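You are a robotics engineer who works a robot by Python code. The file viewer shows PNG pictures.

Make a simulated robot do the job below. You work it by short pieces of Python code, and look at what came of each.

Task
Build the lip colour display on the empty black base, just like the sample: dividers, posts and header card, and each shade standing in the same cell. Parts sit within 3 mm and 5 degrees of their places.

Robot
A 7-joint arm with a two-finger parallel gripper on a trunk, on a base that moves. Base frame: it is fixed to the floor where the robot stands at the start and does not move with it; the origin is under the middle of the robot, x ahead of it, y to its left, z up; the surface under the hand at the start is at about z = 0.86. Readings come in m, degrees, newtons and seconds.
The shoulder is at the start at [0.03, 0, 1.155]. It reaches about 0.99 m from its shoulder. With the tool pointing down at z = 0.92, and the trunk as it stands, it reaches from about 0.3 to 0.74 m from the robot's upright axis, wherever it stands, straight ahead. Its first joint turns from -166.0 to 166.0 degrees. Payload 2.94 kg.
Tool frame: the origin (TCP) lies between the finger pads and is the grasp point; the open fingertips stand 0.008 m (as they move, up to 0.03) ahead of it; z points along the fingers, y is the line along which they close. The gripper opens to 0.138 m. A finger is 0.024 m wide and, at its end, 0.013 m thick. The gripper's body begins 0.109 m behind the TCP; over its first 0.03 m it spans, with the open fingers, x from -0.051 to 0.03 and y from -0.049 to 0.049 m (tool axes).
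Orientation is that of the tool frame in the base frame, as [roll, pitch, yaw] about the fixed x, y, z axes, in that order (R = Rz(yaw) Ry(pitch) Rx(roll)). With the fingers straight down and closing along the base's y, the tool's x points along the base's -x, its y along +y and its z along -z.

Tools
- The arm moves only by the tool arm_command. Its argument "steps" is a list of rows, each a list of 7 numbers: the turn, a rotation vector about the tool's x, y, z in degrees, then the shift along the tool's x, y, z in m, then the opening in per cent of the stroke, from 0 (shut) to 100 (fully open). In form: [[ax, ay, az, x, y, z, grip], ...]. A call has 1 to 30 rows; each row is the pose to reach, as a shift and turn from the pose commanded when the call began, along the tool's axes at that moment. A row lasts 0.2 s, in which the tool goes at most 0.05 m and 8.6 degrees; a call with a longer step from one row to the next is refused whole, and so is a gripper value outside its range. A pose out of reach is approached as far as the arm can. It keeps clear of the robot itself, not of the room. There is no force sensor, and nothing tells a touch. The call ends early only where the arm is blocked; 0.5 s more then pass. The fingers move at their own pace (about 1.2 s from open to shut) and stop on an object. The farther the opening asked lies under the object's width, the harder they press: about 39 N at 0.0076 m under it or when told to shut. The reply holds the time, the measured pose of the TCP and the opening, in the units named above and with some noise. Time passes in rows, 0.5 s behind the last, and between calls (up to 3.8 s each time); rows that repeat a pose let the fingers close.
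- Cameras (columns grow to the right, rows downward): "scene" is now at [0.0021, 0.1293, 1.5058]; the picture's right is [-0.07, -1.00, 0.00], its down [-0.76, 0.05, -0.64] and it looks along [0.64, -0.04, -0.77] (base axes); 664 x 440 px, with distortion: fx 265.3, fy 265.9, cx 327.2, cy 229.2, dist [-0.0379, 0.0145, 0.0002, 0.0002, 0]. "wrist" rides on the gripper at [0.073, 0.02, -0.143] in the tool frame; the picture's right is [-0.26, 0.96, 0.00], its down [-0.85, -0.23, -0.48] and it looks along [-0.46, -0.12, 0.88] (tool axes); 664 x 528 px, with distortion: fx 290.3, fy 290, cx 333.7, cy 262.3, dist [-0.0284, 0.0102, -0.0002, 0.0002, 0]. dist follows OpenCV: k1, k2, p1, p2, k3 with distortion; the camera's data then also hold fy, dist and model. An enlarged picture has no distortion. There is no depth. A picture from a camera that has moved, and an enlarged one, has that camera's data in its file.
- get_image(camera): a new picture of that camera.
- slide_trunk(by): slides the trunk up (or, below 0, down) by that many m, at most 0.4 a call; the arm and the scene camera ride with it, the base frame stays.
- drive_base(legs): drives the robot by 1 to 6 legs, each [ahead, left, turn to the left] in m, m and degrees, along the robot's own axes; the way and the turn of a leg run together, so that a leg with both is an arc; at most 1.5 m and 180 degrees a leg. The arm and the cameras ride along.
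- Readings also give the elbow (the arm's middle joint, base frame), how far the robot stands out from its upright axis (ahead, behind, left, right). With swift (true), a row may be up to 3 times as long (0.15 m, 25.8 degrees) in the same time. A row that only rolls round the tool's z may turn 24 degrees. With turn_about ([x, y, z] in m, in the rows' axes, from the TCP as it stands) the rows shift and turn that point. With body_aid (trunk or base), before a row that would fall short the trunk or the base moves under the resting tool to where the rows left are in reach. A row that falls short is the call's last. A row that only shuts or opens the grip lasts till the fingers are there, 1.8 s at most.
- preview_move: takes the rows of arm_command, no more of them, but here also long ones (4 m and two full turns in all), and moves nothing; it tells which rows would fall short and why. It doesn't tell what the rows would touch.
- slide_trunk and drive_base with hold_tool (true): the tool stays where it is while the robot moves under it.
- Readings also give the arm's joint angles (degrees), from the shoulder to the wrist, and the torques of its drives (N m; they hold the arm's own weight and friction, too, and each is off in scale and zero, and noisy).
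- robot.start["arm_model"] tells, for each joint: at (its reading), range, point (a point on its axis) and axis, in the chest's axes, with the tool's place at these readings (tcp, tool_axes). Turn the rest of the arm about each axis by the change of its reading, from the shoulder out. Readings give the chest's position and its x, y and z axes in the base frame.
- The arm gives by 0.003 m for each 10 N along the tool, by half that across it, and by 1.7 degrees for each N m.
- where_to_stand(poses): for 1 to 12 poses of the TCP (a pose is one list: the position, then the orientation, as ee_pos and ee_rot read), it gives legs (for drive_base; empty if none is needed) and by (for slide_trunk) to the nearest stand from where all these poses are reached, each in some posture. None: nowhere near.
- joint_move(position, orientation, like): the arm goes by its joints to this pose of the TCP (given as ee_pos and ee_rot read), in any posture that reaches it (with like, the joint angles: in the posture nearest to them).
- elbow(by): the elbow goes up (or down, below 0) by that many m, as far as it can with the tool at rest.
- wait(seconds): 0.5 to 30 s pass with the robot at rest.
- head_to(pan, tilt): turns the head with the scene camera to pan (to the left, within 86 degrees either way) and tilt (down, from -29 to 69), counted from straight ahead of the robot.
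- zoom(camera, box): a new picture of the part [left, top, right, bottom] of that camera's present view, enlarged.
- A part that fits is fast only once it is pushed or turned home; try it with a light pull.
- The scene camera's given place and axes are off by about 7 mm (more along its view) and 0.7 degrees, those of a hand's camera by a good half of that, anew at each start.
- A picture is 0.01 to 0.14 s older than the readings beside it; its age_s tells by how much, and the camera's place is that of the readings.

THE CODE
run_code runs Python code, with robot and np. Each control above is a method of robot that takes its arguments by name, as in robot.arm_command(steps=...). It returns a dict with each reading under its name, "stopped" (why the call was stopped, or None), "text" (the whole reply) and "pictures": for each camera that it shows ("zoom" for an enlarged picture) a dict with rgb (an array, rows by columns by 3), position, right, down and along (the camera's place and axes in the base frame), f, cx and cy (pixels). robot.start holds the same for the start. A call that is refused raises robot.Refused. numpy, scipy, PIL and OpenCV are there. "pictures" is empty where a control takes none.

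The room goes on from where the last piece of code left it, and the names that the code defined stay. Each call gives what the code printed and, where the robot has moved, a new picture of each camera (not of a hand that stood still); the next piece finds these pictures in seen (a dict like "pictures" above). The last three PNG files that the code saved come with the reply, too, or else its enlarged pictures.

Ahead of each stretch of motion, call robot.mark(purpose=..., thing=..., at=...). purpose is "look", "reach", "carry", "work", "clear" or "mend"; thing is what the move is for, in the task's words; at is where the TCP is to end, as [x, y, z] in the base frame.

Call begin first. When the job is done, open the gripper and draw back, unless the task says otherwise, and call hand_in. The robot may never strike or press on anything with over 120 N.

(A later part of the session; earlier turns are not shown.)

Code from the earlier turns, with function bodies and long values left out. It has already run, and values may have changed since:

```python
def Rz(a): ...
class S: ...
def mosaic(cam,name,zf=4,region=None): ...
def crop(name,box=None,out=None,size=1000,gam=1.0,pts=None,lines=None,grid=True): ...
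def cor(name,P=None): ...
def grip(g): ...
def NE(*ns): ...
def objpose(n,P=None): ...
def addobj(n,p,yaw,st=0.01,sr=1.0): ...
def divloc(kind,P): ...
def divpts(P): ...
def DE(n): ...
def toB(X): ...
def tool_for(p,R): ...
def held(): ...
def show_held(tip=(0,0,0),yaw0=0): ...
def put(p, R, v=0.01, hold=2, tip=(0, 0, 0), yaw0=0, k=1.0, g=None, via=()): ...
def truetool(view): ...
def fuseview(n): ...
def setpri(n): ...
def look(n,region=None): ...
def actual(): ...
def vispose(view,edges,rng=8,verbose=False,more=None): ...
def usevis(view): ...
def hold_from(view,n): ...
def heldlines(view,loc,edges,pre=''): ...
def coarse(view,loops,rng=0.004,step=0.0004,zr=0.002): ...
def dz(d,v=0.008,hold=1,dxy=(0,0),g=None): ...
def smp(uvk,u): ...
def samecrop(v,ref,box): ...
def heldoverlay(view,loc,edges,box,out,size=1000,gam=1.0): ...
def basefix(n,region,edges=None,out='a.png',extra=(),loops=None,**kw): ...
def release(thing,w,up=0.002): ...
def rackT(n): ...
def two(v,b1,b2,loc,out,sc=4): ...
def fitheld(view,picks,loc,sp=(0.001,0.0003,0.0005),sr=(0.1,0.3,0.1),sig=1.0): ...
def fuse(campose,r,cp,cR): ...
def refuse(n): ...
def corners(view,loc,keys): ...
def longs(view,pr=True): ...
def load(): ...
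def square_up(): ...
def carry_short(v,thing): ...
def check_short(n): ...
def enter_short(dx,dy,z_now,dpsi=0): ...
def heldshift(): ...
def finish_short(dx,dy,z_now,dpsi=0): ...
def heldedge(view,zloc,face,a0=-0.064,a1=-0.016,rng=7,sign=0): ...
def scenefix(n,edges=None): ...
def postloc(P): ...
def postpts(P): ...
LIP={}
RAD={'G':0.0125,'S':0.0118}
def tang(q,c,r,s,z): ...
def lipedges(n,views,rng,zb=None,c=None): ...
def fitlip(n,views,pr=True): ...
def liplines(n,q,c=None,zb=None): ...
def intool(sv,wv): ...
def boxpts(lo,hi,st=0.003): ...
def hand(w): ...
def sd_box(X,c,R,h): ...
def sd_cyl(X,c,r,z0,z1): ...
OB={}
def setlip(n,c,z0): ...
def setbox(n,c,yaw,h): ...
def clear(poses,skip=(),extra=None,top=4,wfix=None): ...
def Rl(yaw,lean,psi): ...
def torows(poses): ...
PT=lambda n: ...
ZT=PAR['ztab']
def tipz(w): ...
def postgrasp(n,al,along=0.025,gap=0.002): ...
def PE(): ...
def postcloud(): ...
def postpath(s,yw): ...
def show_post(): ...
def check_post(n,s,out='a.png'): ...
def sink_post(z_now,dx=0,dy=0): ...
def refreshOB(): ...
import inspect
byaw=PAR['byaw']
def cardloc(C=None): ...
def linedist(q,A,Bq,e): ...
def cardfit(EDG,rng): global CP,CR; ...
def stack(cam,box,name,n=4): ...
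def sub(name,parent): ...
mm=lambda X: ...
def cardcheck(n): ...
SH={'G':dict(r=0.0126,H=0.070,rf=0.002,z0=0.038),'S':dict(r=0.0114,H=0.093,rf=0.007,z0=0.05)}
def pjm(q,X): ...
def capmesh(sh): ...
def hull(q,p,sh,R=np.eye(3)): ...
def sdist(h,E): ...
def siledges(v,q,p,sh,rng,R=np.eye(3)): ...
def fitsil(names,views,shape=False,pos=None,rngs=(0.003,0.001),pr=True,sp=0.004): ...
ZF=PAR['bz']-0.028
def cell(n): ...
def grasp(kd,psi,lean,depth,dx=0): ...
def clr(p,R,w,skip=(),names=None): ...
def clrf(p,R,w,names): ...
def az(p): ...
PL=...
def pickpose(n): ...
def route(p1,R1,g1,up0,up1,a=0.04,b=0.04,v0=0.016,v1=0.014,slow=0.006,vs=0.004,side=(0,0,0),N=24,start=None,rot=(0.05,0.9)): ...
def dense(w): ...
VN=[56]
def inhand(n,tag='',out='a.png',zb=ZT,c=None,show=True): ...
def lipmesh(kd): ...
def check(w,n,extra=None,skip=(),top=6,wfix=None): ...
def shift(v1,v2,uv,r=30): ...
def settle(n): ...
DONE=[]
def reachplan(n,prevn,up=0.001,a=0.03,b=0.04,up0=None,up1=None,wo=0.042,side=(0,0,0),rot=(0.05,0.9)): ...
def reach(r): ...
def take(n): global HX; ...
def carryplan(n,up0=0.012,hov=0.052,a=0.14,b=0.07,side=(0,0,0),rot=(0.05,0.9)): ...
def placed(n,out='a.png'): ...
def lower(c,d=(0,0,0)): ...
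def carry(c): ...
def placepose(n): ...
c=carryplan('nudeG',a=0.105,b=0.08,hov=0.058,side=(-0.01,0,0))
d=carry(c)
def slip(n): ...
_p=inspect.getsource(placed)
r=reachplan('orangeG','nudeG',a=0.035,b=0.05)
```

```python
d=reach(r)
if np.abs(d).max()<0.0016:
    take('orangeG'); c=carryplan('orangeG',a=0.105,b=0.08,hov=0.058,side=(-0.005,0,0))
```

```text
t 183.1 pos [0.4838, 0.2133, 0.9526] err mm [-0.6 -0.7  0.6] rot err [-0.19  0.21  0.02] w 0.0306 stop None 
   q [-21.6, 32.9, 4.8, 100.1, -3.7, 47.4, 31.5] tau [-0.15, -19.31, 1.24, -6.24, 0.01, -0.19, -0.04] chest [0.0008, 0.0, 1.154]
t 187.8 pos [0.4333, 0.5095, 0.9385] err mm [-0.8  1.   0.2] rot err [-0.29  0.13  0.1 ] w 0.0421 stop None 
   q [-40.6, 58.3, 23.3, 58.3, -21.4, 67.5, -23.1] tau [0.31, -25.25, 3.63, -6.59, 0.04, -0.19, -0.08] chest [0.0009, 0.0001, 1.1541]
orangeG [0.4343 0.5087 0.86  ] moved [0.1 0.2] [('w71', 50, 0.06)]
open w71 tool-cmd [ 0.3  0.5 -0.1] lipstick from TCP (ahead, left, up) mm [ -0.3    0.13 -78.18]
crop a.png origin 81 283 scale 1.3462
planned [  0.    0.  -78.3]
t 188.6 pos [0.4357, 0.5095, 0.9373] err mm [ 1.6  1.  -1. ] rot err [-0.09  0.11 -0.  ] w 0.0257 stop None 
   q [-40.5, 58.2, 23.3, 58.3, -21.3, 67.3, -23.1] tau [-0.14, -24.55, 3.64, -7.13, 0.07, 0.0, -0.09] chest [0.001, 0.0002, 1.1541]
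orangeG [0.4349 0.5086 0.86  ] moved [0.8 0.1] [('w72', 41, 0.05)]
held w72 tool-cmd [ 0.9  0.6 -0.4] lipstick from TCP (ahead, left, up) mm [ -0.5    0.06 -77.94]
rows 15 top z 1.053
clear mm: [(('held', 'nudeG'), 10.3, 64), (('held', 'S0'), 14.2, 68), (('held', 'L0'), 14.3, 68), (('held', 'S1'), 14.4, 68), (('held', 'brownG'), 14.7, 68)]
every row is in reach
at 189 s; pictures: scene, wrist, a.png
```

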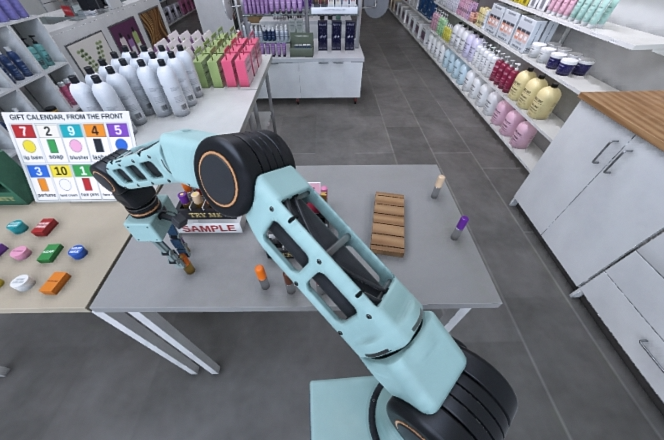

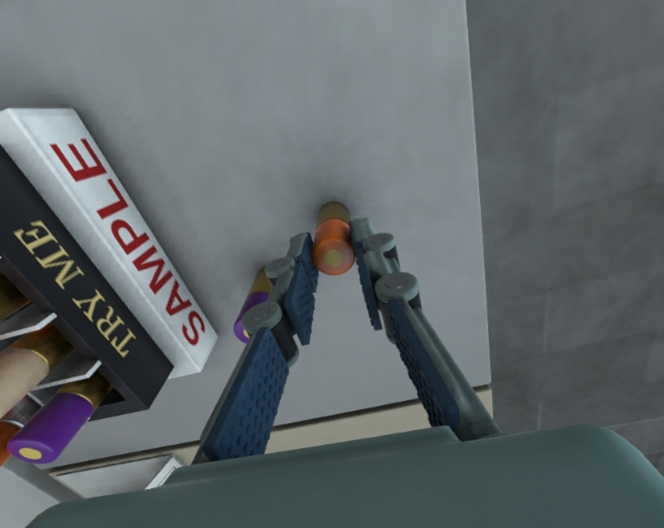

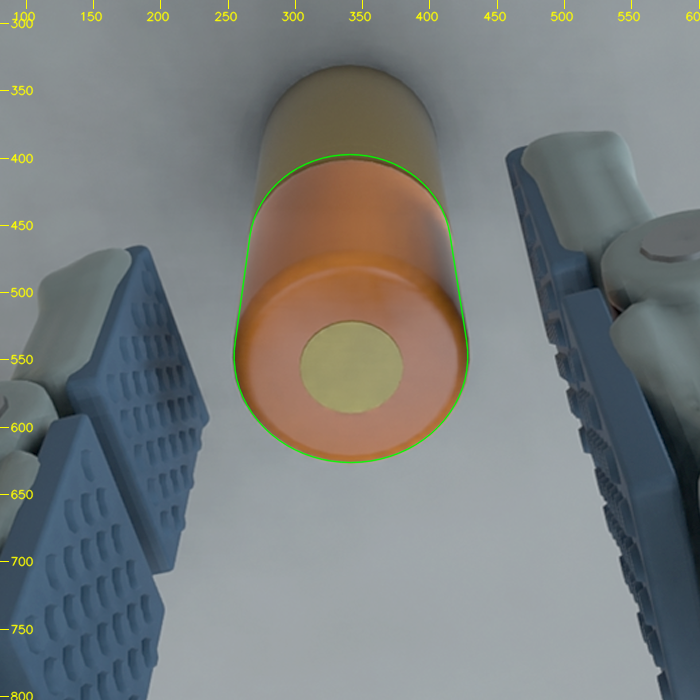

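```python
c=carryplan('orangeG',a=0.10,b=0.07,hov=0.075,side=(-0.005,0,0))
if c['d']>0.012:
  d=carry(c)
  if np.abs(d).max()<0.0006:
    lower(c); settle('orangeG'); r=reachplan('purpleG','orangeG',a=0.04,b=0.05,side=(-0.01,0,0))
```

```text
rows 15 top z 1.06
clear mm: [(('held', 'brownG'), 14.7, 68), (('held', 'nudeG'), 15.3, 68), (('held', 'S0'), 30.6, 68), (('held', 'L0'), 30.7, 68), (('held', 'S1'), 30.7, 68)]
every row is in reach
t 192.8 pos [0.4832, 0.1746, 1.0231] err mm [0.5 0.1 1.1] rot err [-0.11 -0.19 -0.18] w 0.0257 stop None 
   q [-0.5, 26.4, 26.4, 101.1, -14.0, 55.5, -54.0] tau [-0.02, -16.43, 2.83, -6.9, 0.01, -0.01, -0.07] chest [0.0015, -0.0004, 1.1545]
outline points on the expected outline 35 of 44 median mm 0.13
crop a.png origin 11 212 scale 1.0606
t 194.9 pos [0.4823, 0.1743, 0.9527] err mm [-0.4 -0.2  1.7] rot err [-0.11 -0.19 -0.18] w 0.0257 stop None 
   q [-2.7, 32.6, 23.8, 104.4, -17.7, 46.4, -51.1] tau [0.29, -17.26, 3.22, -5.53, 0.15, 0.01, -0.1] chest [0.0014, -0.0004, 1.1545]
   reports - cmd mm [0.  0.8 1.5]
tool(vision)-cmd mm [0.04 0.82 1.1 ]
orangeG from cell centre (u,v) mm [0.27 1.13]
crop b.png origin 763 464 scale 0.8333
rows 18 top z 1.008
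clear mm: [(('fingers', 'purpleG'), 8.5, 67), (('fingers', 'orangeG'), 13.6, 0), (('fingers', 'redG'), 20.4, 0), (('fingers', 'nudeG'), 21.3, 2), (('fingers', 'pinkG'), 24.2, 0)]
every row is in reach
at 195 s; pictures: scene, wrist, a.png, b.png
```

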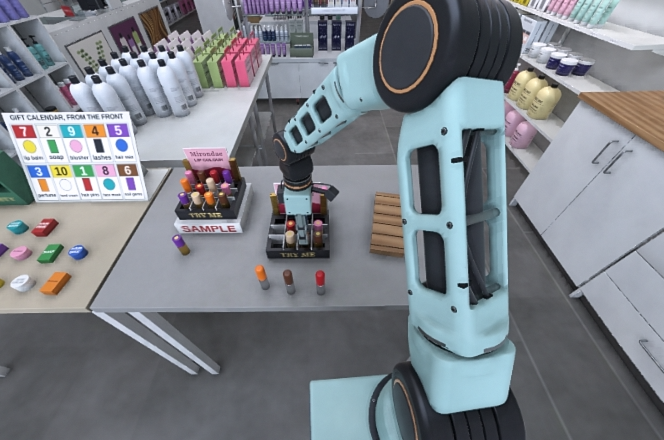

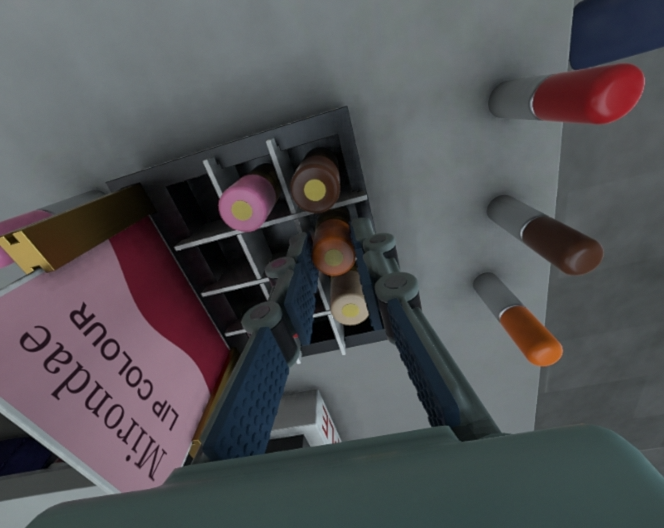

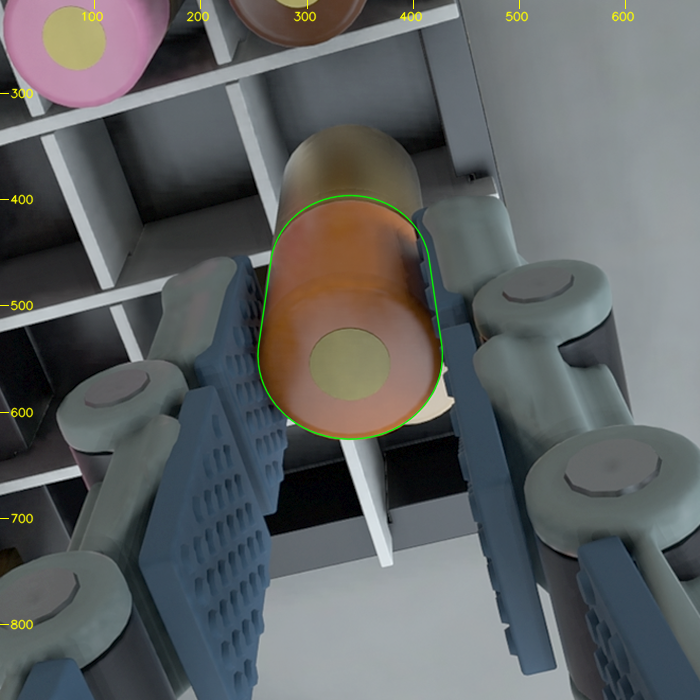

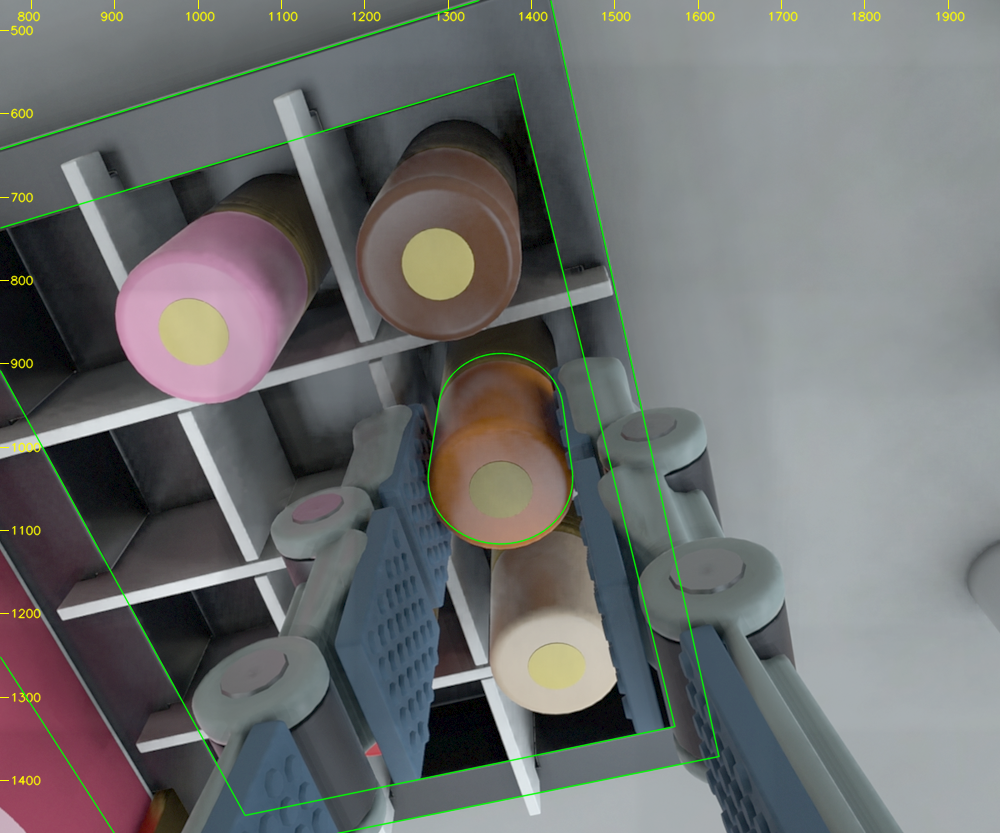

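```python
d=reach(r)
if np.abs(d).max()<0.0016:
    take('purpleG'); c=carryplan('purpleG',a=0.085,b=0.04,hov=0.058,side=(-0.015,0,0))
```

```text
t 195.7 pos [0.482, 0.1743, 0.9526] err mm [-0.7 -0.2  0.6] rot err [-0.11 -0.19 -0.18] w 0.0311 stop None 
   q [-2.7, 32.6, 23.8, 104.5, -17.7, 46.4, -51.1] tau [0.22, -17.39, 3.13, -6.01, 0.03, -0.1, -0.09] chest [0.0014, -0.0004, 1.1545]
t 199.8 pos [0.504, 0.5404, 0.9393] err mm [0.4 1.3 1.2] rot err [ 0.   0.  -0.3] w 0.0408 stop None 
   q [-40.7, 62.4, 17.9, 49.3, -15.8, 60.4, -5.2] tau [0.09, -26.13, 2.75, -7.27, 0.03, -0.57, -0.06] chest [0.0014, -0.0004, 1.1545]
purpleG [0.5053 0.5424 0.86  ] moved [-0.1  0.3] [('w75', 35, 0.03)]
open w75 tool-cmd [0.2 0.6 0.3] lipstick from TCP (ahead, left, up) mm [  3.04   0.11 -78.44]
crop a.png origin 83 287 scale 1.3462
planned [  3.41  -0.   -78.16]
t 200.6 pos [0.504, 0.5404, 0.9392] err mm [0.4 1.3 1.1] rot err [ 0.   0.  -0.3] w 0.0255 stop None 
   q [-40.7, 62.4, 17.9, 49.3, -15.8, 60.4, -5.2] tau [0.08, -26.15, 3.01, -7.63, 0.07, -0.46, -0.07] chest [0.0014, -0.0004, 1.1545]
purpleG [0.5054 0.5424 0.86  ] moved [0.  0.3] [('w76', 29, 0.03)]
held w76 tool-cmd [0.2 0.6 0.2] lipstick from TCP (ahead, left, up) mm [  3.11   0.02 -78.37]
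rows 14 top z 1.03
clear mm: [(('held', 'S2'), 13.6, 57), (('held', 'L0'), 13.7, 57), (('held', 'nudeG'), 14.6, 57), (('held', 'base'), 25.1, 57), (('held', 'redG'), 31.2, 57)]
every row is in reach
at 201 s; pictures: scene, wrist, a.png
```

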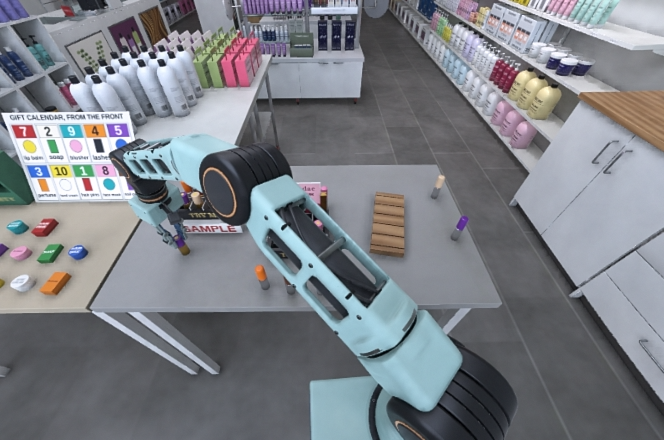

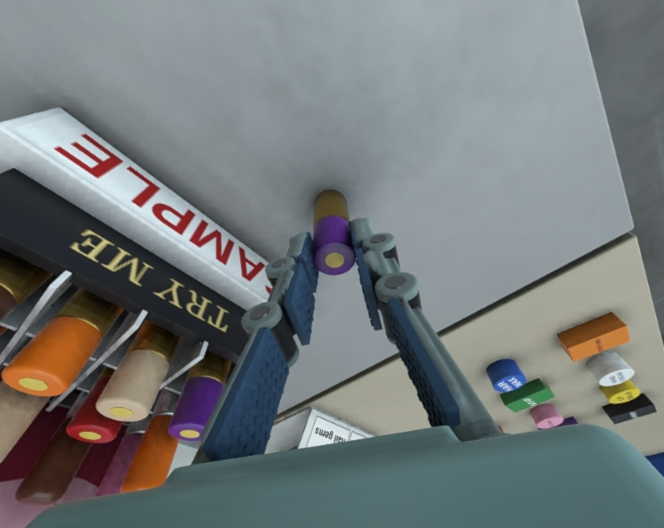

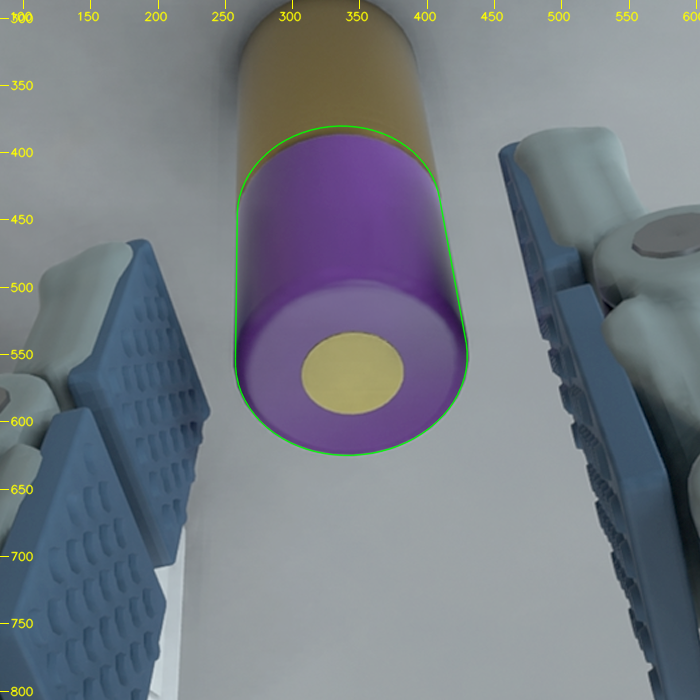

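```python
d=carry(c)
if np.abs(d).max()<0.0006:
    lower(c); settle('purpleG'); r=reachplan('pinkS','purpleG',a=0.11,b=0.16,side=(-0.01,-0.02,0))
```

```text
t 204.4 pos [0.4882, 0.2514, 1.0051] err mm [1.1 0.6 0.2] rot err [ 0.   -0.    0.02] w 0.0255 stop None 
   q [0.0, 31.4, 32.0, 99.2, -9.9, 48.6, -53.2] tau [-0.22, -17.29, 3.81, -6.9, 0.18, -0.35, -0.03] chest [0.0015, -0.0004, 1.1545]
outline points on the expected outline 26 of 32 median mm 0.03
crop a.png origin 13 218 scale 1.0606
t 206.3 pos [0.4867, 0.2513, 0.9528] err mm [-0.4  0.5  1.9] rot err [ 0.   -0.    0.02] w 0.0255 stop None 
   q [-1.7, 36.1, 29.7, 101.5, -12.4, 41.8, -52.0] tau [0.33, -16.84, 3.6, -5.34, 0.08, -0.38, -0.1] chest [0.0012, -0.0005, 1.1545]
   reports - cmd mm [0.2 0.  1. ]
tool(vision)-cmd mm [0.01 0.39 1.1 ]
purpleG from cell centre (u,v) mm [0.04 0.28]
crop b.png origin 758 450 scale 0.8333
rows 22 top z 1.089
clear mm: [(('fingers', 'pinkS'), 9.6, 59), (('fingers', 'purpleG'), 13.4, 0), (('fingers', 'card'), 19.3, 42), (('fingers', 'redG'), 22.5, 0), (('fingers', 'nudeG'), 23.9, 0)]
every row is in reach
at 206 s; pictures: scene, wrist, a.png, b.png
```

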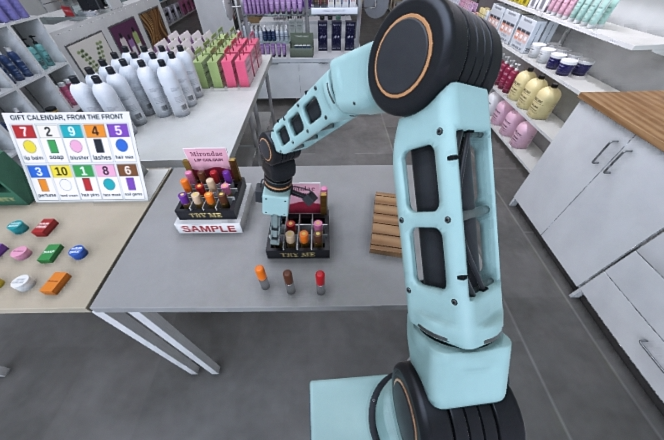

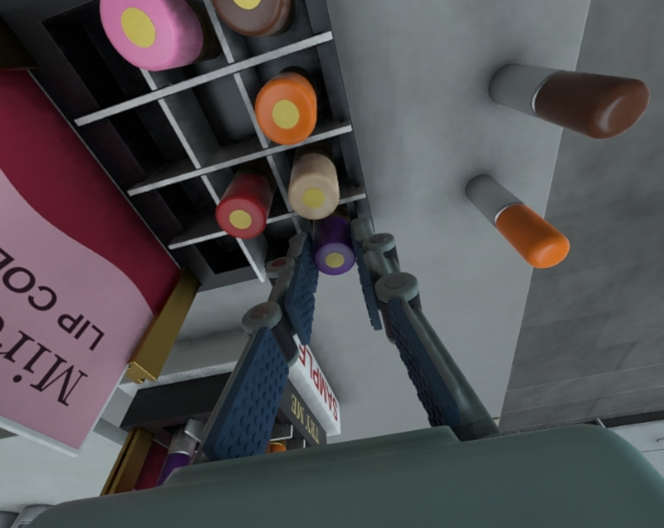

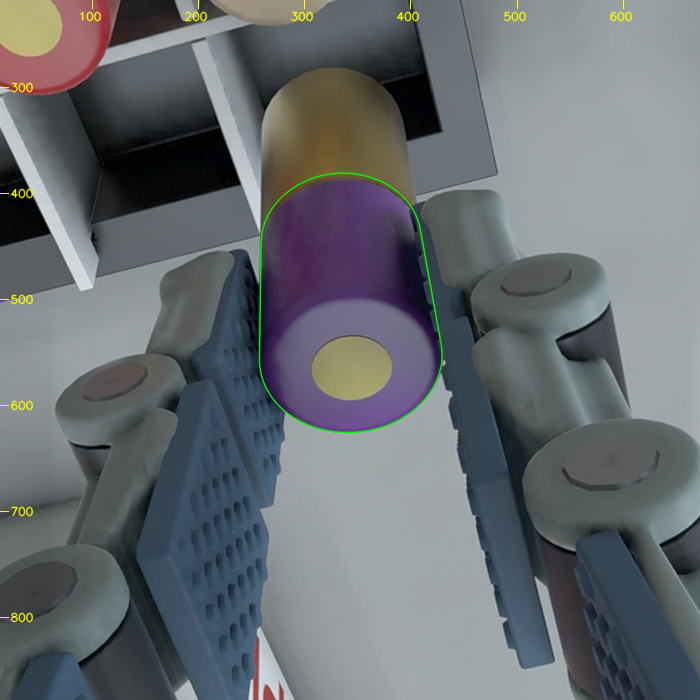

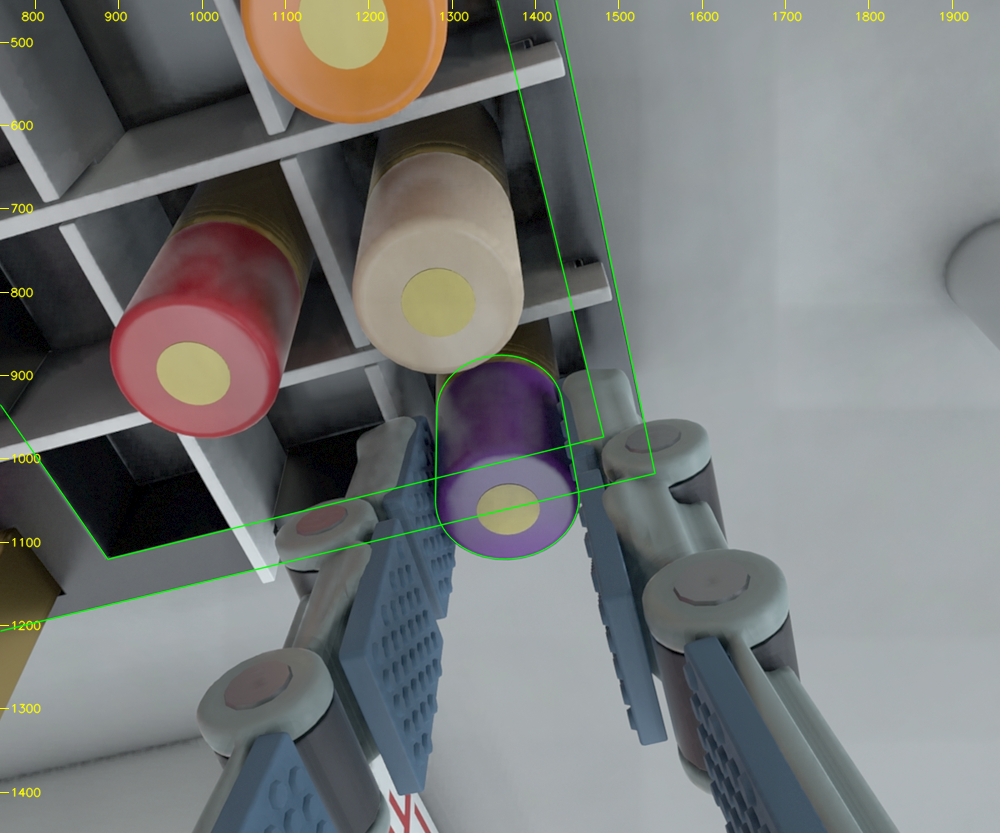

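```python
r=reachplan('pinkS','purpleG',a=0.11,b=0.17,side=(-0.01,-0.028,0))
d=reach(r)
if np.abs(d).max()<0.0016:
    take('pinkS'); c=carryplan('pinkS',up0=0.02,a=0.24,b=0.16,hov=0.06,side=(-0.02,-0.035,0))
```

```text
rows 22 top z 1.093
clear mm: [(('fingers', 'pinkS'), 9.6, 61), (('fingers', 'purpleG'), 13.1, 0), (('fingers', 'redG'), 22.2, 0), (('fingers', 'card'), 22.7, 44), (('fingers', 'nudeG'), 23.7, 0)]
every row is in reach
t 207.1 pos [0.4867, 0.2512, 0.9526] err mm [-0.4  0.4  0.7] rot err [ 0.   -0.    0.02] w 0.0311 stop None 
   q [-1.7, 36.1, 29.7, 101.6, -12.4, 41.7, -52.0] tau [0.2, -18.1, 3.98, -5.93, 0.21, -0.38, -0.08] chest [0.0014, -0.0004, 1.1544]
t 212.1 pos [0.6636, 0.1072, 0.9622] err mm [-0.1  1.2  1.3] rot err [ 0. -0.  0.] w 0.0419 stop None 
   q [-6.3, 53.4, 6.4, 60.6, -5.5, 66.4, 15.3] tau [0.27, -24.64, 1.61, -7.04, 0.04, -0.21, -0.08] chest [0.0014, -0.0004, 1.1545]
pinkS [0.6642 0.1057 0.86  ] moved [ 0.5 -0.3] [('w79', 54, 0.05)]
open w79 tool-cmd [0.4 0.4 0.3] lipstick from TCP (ahead, left, up) mm [   0.17   -0.66 -101.23]
crop a.png origin 77 282 scale 1.3462
planned [   0.     0.  -100.9]
t 212.9 pos [0.6636, 0.1072, 0.962] err mm [-0.1  1.2  1.1] rot err [0.11 0.09 0.1 ] w 0.0228 stop None 
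   q [-6.3, 53.4, 6.4, 60.6, -5.5, 66.4, 15.3] tau [0.14, -24.6, 1.61, -7.29, 0.03, -0.13, -0.07] chest [0.0014, -0.0004, 1.1545]
pinkS [0.6643 0.1064 0.86  ] moved [0.6 0.4] [('w80', 39, 0.05)]
held w80 tool-cmd [0.4 0.4 0.2] lipstick from TCP (ahead, left, up) mm [   0.21    0.07 -101.11]
rows 16 top z 1.157
clear mm: [(('held', 'card'), 13.9, 30), (('held', 'S2'), 15.9, 69), (('held', 'L1'), 16.0, 69), (('held', 'postL'), 23.1, 69), (('fingers', 'card'), 26.2, 69)]
every row is in reach
at 213 s; pictures: scene, wrist, a.png
```

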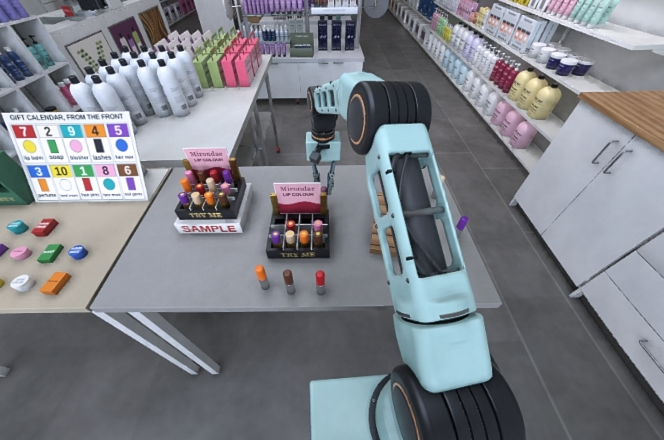

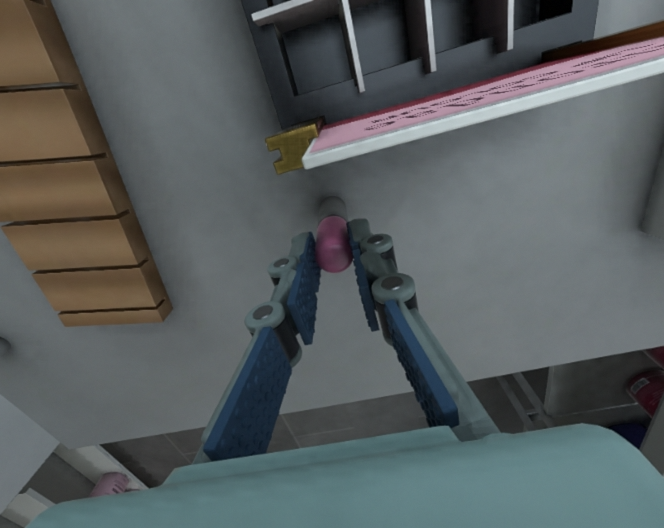

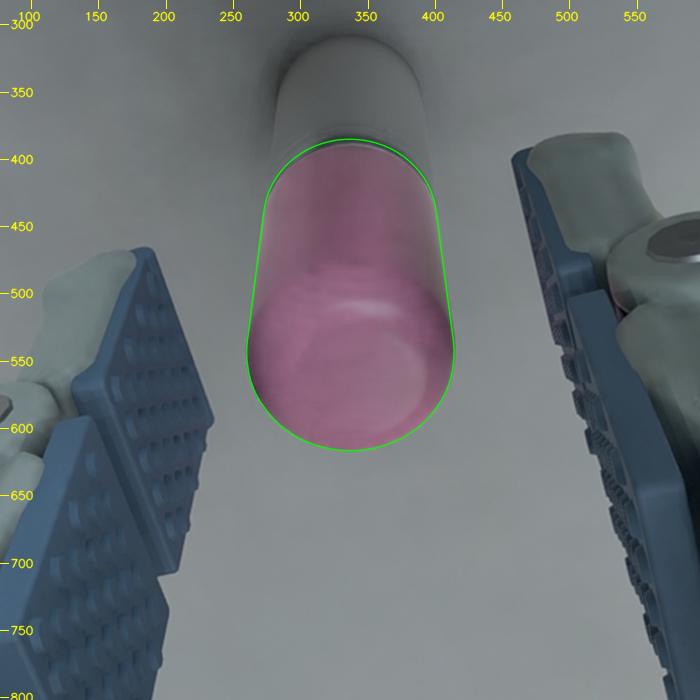

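```python
def search(n,hov,grid,need=0.022,names=None):
    p2,R2=placepose(n); names=names or ['card','postL','postR']+DONE+[k for k in LIP if k in OB and k not in DONE]; X=np.vstack([HX[::3],hand(2*RAD[n[-1]])['fingers'][::12]]); out=[]
    for up0,a,b,sx,sy in grid:
        w=route(p2+[0,0,hov-0.004],R2,0,up0,0.004,a=a,b=b,v0=0.012,v1=0.012,slow=0,side=(sx,sy,0),N=40)
        W=np.vstack([p+X@R.T for p,R,*_ in w]); d=min(OB[k](W).min() for k in names); P=np.array([S.p]+[x[0] for x in w]); L=np.linalg.norm(np.diff(P,axis=0),axis=1).sum()
        out.append((round(min(d,need)*1000,1),-round(L,3),up0,a,b,sx,sy))
    out.sort(reverse=True); print(*out[:4],sep='\n'); return out[0]
import itertools
o=search('pinkS',0.06,itertools.product([0.03,0.08,0.12],[0.1,0.15,0.2,0.25],[0.12,0.16,0.2],[-0.02,0,0.01],[0,-0.035,-0.07,-0.1]),need=0.0225)
c=carryplan('pinkS',up0=o[2],a=o[3],b=o[4],hov=0.06,side=(o[5],o[6],0))
```

```text
(22.5, np.float64(-0.443), 0.08, 0.2, 0.16, -0.02, 0)
(22.5, np.float64(-0.443), 0.08, 0.15, 0.2, -0.02, -0.035)
(22.5, np.float64(-0.445), 0.12, 0.1, 0.2, -0.02, 0)
(22.5, np.float64(-0.45), 0.03, 0.25, 0.2, -0.02, 0)
rows 20 top z 1.173
clear mm: [(('held', 'S2'), 15.9, 73), (('held', 'L1'), 16.0, 73), (('held', 'card'), 22.6, 55), (('held', 'postL'), 23.1, 73), (('fingers', 'card'), 26.2, 73)]
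every row is in reach
at 213 s; pictures: scene, wrist
```

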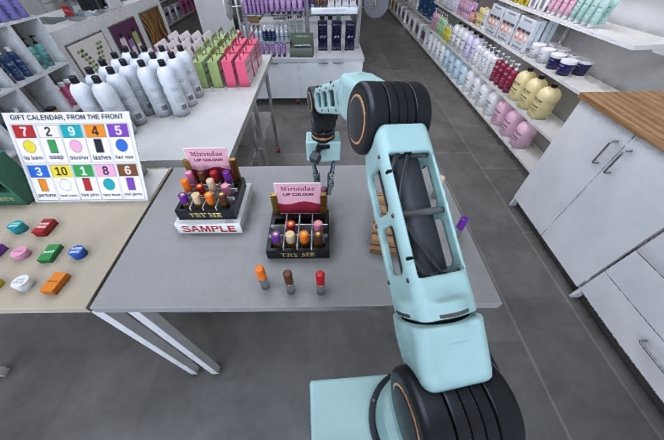

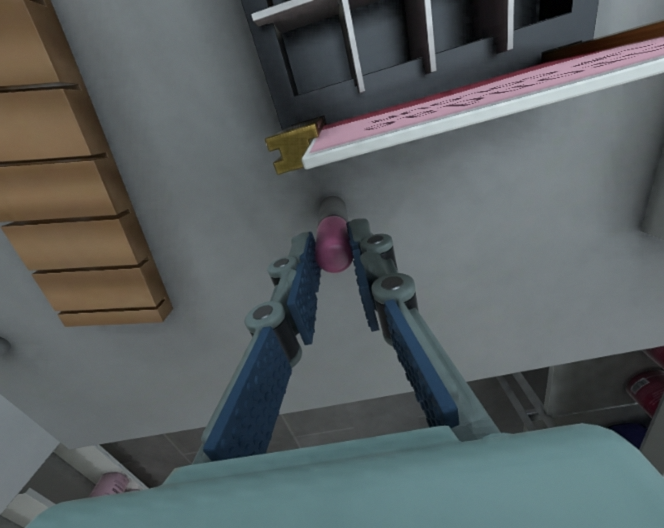

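```python
c['w']=[(c['w'][0][0]-[0,0,0.065],c['w'][0][1],0,0.012),c['w'][0][:3]+(0.03,)]+[x[:3]+(max(x[3],0.03) if i<8 else x[3],) for i,x in enumerate(c['w'][1:])]
d=carry(c)
if np.abs(d).max()<0.0006:
    lower(c); settle('pinkS'); r=reachplan('purpleS','pinkS',a=0.02,b=0.04,side=(-0.02,0,0))
```

```text
t 217.2 pos [0.5663, 0.2506, 1.0309] err mm [-0.6  1.4  1.3] rot err [-0.19  0.11 -0.08] w 0.0228 stop None 
   q [-20.6, 40.2, 7.4, 73.3, -5.3, 67.1, 31.8] tau [0.19, -22.57, 1.53, -7.24, 0.05, -0.2, -0.06] chest [0.0015, -0.0004, 1.1545]
outline points on the expected outline 28 of 43 median mm 0.17
crop a.png origin 12 212 scale 1.0606
t 219.1 pos [0.5673, 0.2484, 0.9761] err mm [ 0.4 -0.8  2.5] rot err [-0.09  0.11 -0.18] w 0.0228 stop None 
   q [-19.4, 43.8, 9.1, 76.4, -7.3, 60.4, 33.0] tau [0.04, -21.2, 1.75, -6.09, -0.04, -0.23, -0.04] chest [0.0012, -0.0005, 1.1542]
   reports - cmd mm [ 0.8 -0.4  1.7]
tool(vision)-cmd mm [ 0.19 -0.18  1.33]
pinkS from cell centre (u,v) mm [ 0.61 -0.72]
crop b.png origin 766 419 scale 0.8333
rows 22 top z 1.02
clear mm: [(('fingers', 'purpleS'), 9.7, 95), (('fingers', 'pinkS'), 10.7, 0), (('fingers', 'postL'), 23.1, 0), (('fingers', 'card'), 26.7, 0), (('fingers', 'redG'), 37.7, 0)]
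every row is in reach
at 219 s; pictures: scene, wrist, a.png, b.png
```

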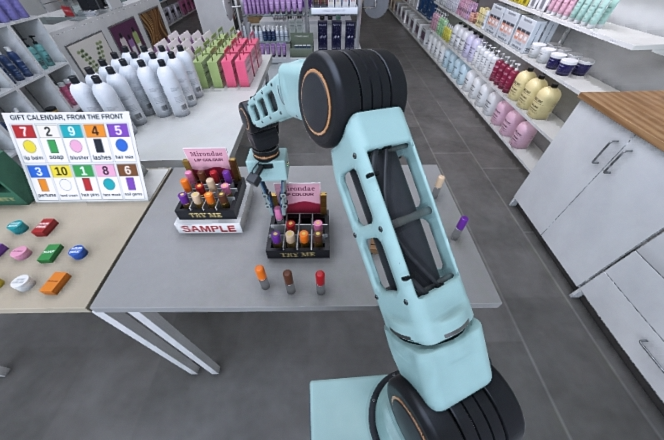

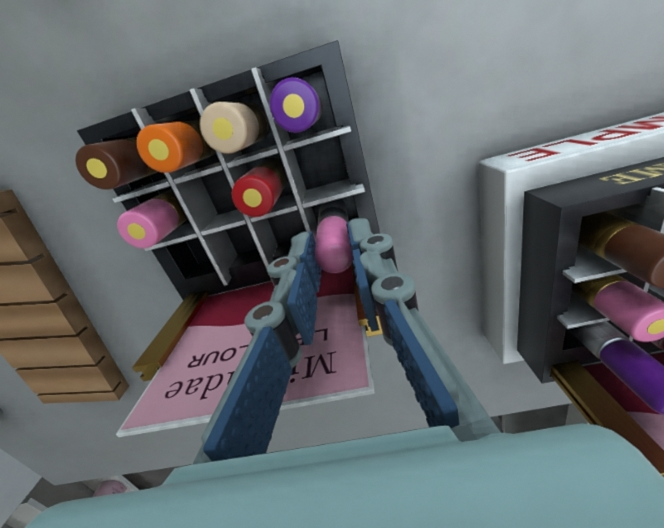

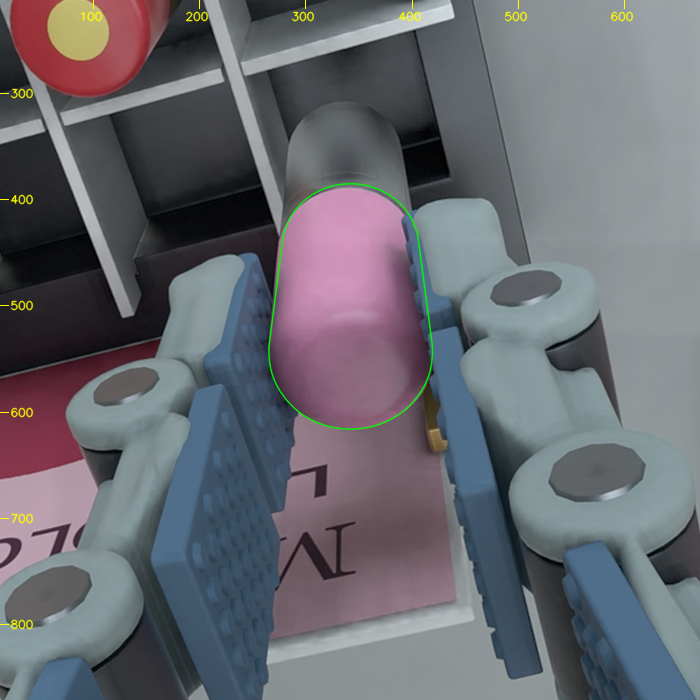

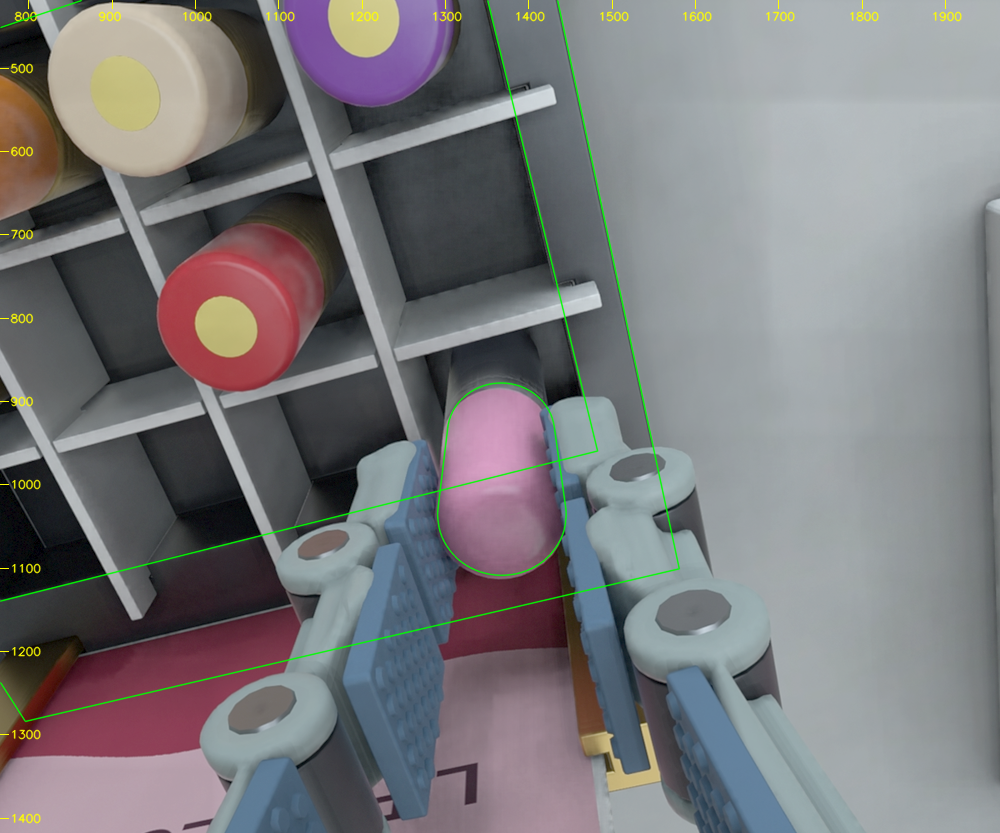

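```python
r=reachplan('purpleS','pinkS',a=0.035,b=0.04,side=(-0.015,0,0))
d=reach(r)
if np.abs(d).max()<0.0016:
    take('purpleS'); c=carryplan('purpleS',up0=0.015,a=0.085,b=0.05,hov=0.06,side=(0,0,0))
```

```text
rows 22 top z 1.026
clear mm: [(('fingers', 'purpleS'), 9.7, 95), (('fingers', 'pinkS'), 12.0, 0), (('fingers', 'postL'), 22.7, 0), (('fingers', 'card'), 26.3, 0), (('fingers', 'redG'), 39.2, 0)]
every row is in reach
t 219.9 pos [0.5671, 0.2483, 0.9759] err mm [ 0.2 -0.9  1.3] rot err [-0.19  0.11 -0.18] w 0.0286 stop None 
   q [-19.4, 43.8, 9.1, 76.6, -7.3, 60.4, 33.0] tau [-0.06, -21.97, 1.83, -7.2, 0.02, -0.05, -0.05] chest [0.0014, -0.0004, 1.1541]
t 224.8 pos [0.5004, -0.2971, 0.9627] err mm [ 1.3 -0.4  1.8] rot err [ 0.06 -0.13  0.1 ] w 0.0413 stop None 
   q [30.4, 39.1, -2.9, 87.3, 2.4, 53.7, -14.1] tau [0.0, -21.36, 0.48, -6.5, 0.0, -0.16, -0.06] chest [0.0014, -0.0004, 1.1541]
purpleS [ 0.4998 -0.2977  0.86  ] moved [ 0.7 -1. ] [('w83', 46, 0.06)]
open w83 tool-cmd [ 0.5 -0.5  0.7] lipstick from TCP (ahead, left, up) mm [   0.3    -0.35 -101.64]
crop a.png origin 79 281 scale 1.3462
planned [   0.     0.  -100.9]
t 225.8 pos [0.5004, -0.2971, 0.9628] err mm [ 1.3 -0.4  1.9] rot err [ 0.06 -0.13  0.1 ] w 0.0227 stop None 
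   q [30.4, 39.1, -2.9, 87.3, 2.4, 53.7, -14.1] tau [0.19, -20.89, 0.38, -6.68, 0.01, -0.11, -0.07] chest [0.0014, -0.0004, 1.1541]
purpleS [ 0.5    -0.2974  0.86  ] moved [ 0.8 -0.7] [('w84', 37, 0.1)]
held w84 tool-cmd [ 0.5 -0.5  0.8] lipstick from TCP (ahead, left, up) mm [   0.35   -0.07 -101.67]
rows 17 top z 1.06
clear mm: [(('held', 'L1'), 15.6, 80), (('held', 'S0'), 15.7, 80), (('held', 'pinkG'), 16.1, 78), (('held', 'postR'), 22.9, 79), (('fingers', 'card'), 26.3, 80)]
every row is in reach
at 226 s; pictures: scene, wrist, a.png
```

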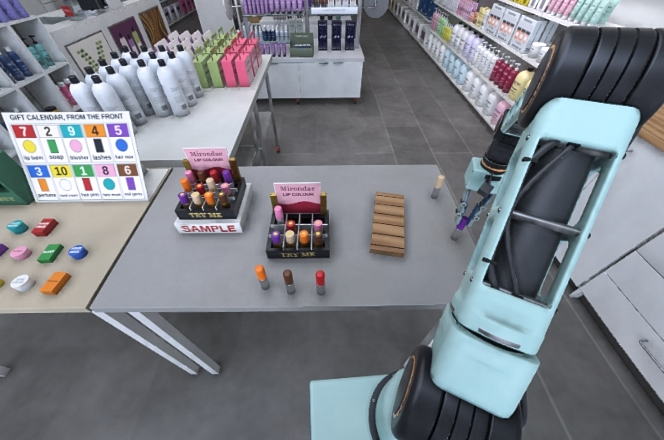

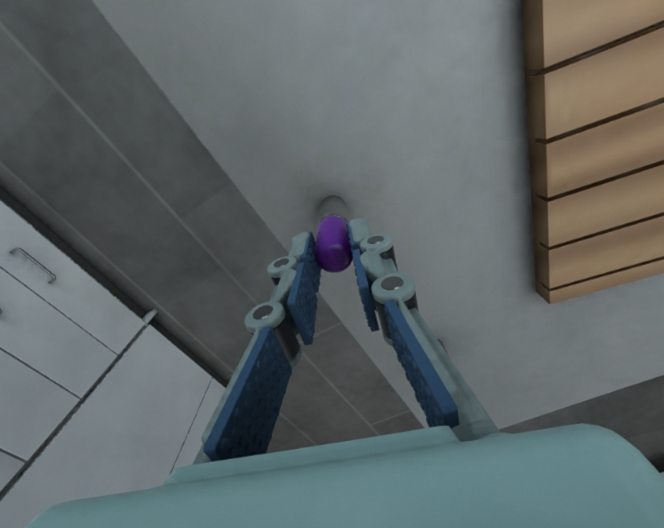

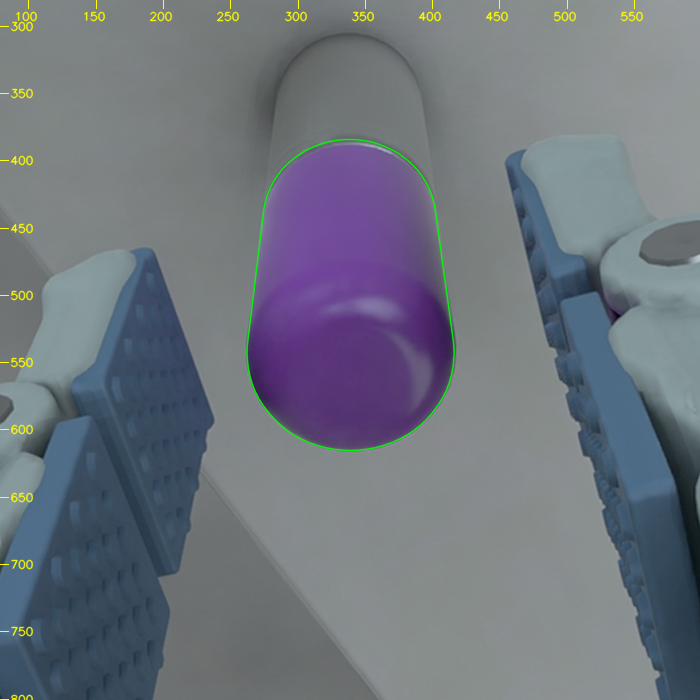

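```python
PL['brownS']['pp']=48
d=carry(c)
if np.abs(d).max()<0.0006:
    lower(c); settle('purpleS'); r=reachplan('brownS','purpleS',a=0.035,b=0.05)
```

```text
t 230.2 pos [0.5612, 0.1297, 1.0296] err mm [ 1.4  0.2 -0. ] rot err [ 0.09 -0.21 -0.08] w 0.0227 stop None 
   q [-9.0, 32.5, 6.8, 86.5, -4.1, 60.9, 20.1] tau [0.58, -20.56, 1.55, -7.03, 0.13, -0.1, -0.12] chest [0.0015, -0.0004, 1.1541]
outline points on the expected outline 24 of 28 median mm 0.14
crop a.png origin 11 211 scale 1.0606
t 232.0 pos [0.56, 0.1302, 0.9753] err mm [0.2 0.7 1.7] rot err [ 0.09 -0.21 -0.08] w 0.0227 stop None 
   q [-9.3, 36.5, 6.3, 89.6, -4.6, 53.9, 20.5] tau [-0.26, -18.73, 1.31, -6.11, 0.01, -0.12, -0.03] chest [0.0012, -0.0005, 1.1542]
   reports - cmd mm [ 0.3 -0.1  1.6]
tool(vision)-cmd mm [-0.2   0.17  1.17]
purpleS from cell centre (u,v) mm [-0.09  0.07]
crop b.png origin 763 422 scale 0.8333
rows 16 top z 1.03
clear mm: [(('fingers', 'brownS'), 9.7, 45), (('fingers', 'purpleS'), 12.6, 0), (('fingers', 'postR'), 23.4, 0), (('fingers', 'card'), 27.0, 0), (('fingers', 'redS'), 38.3, 46)]
every row is in reach
at 232 s; pictures: scene, wrist, a.png, b.png
```

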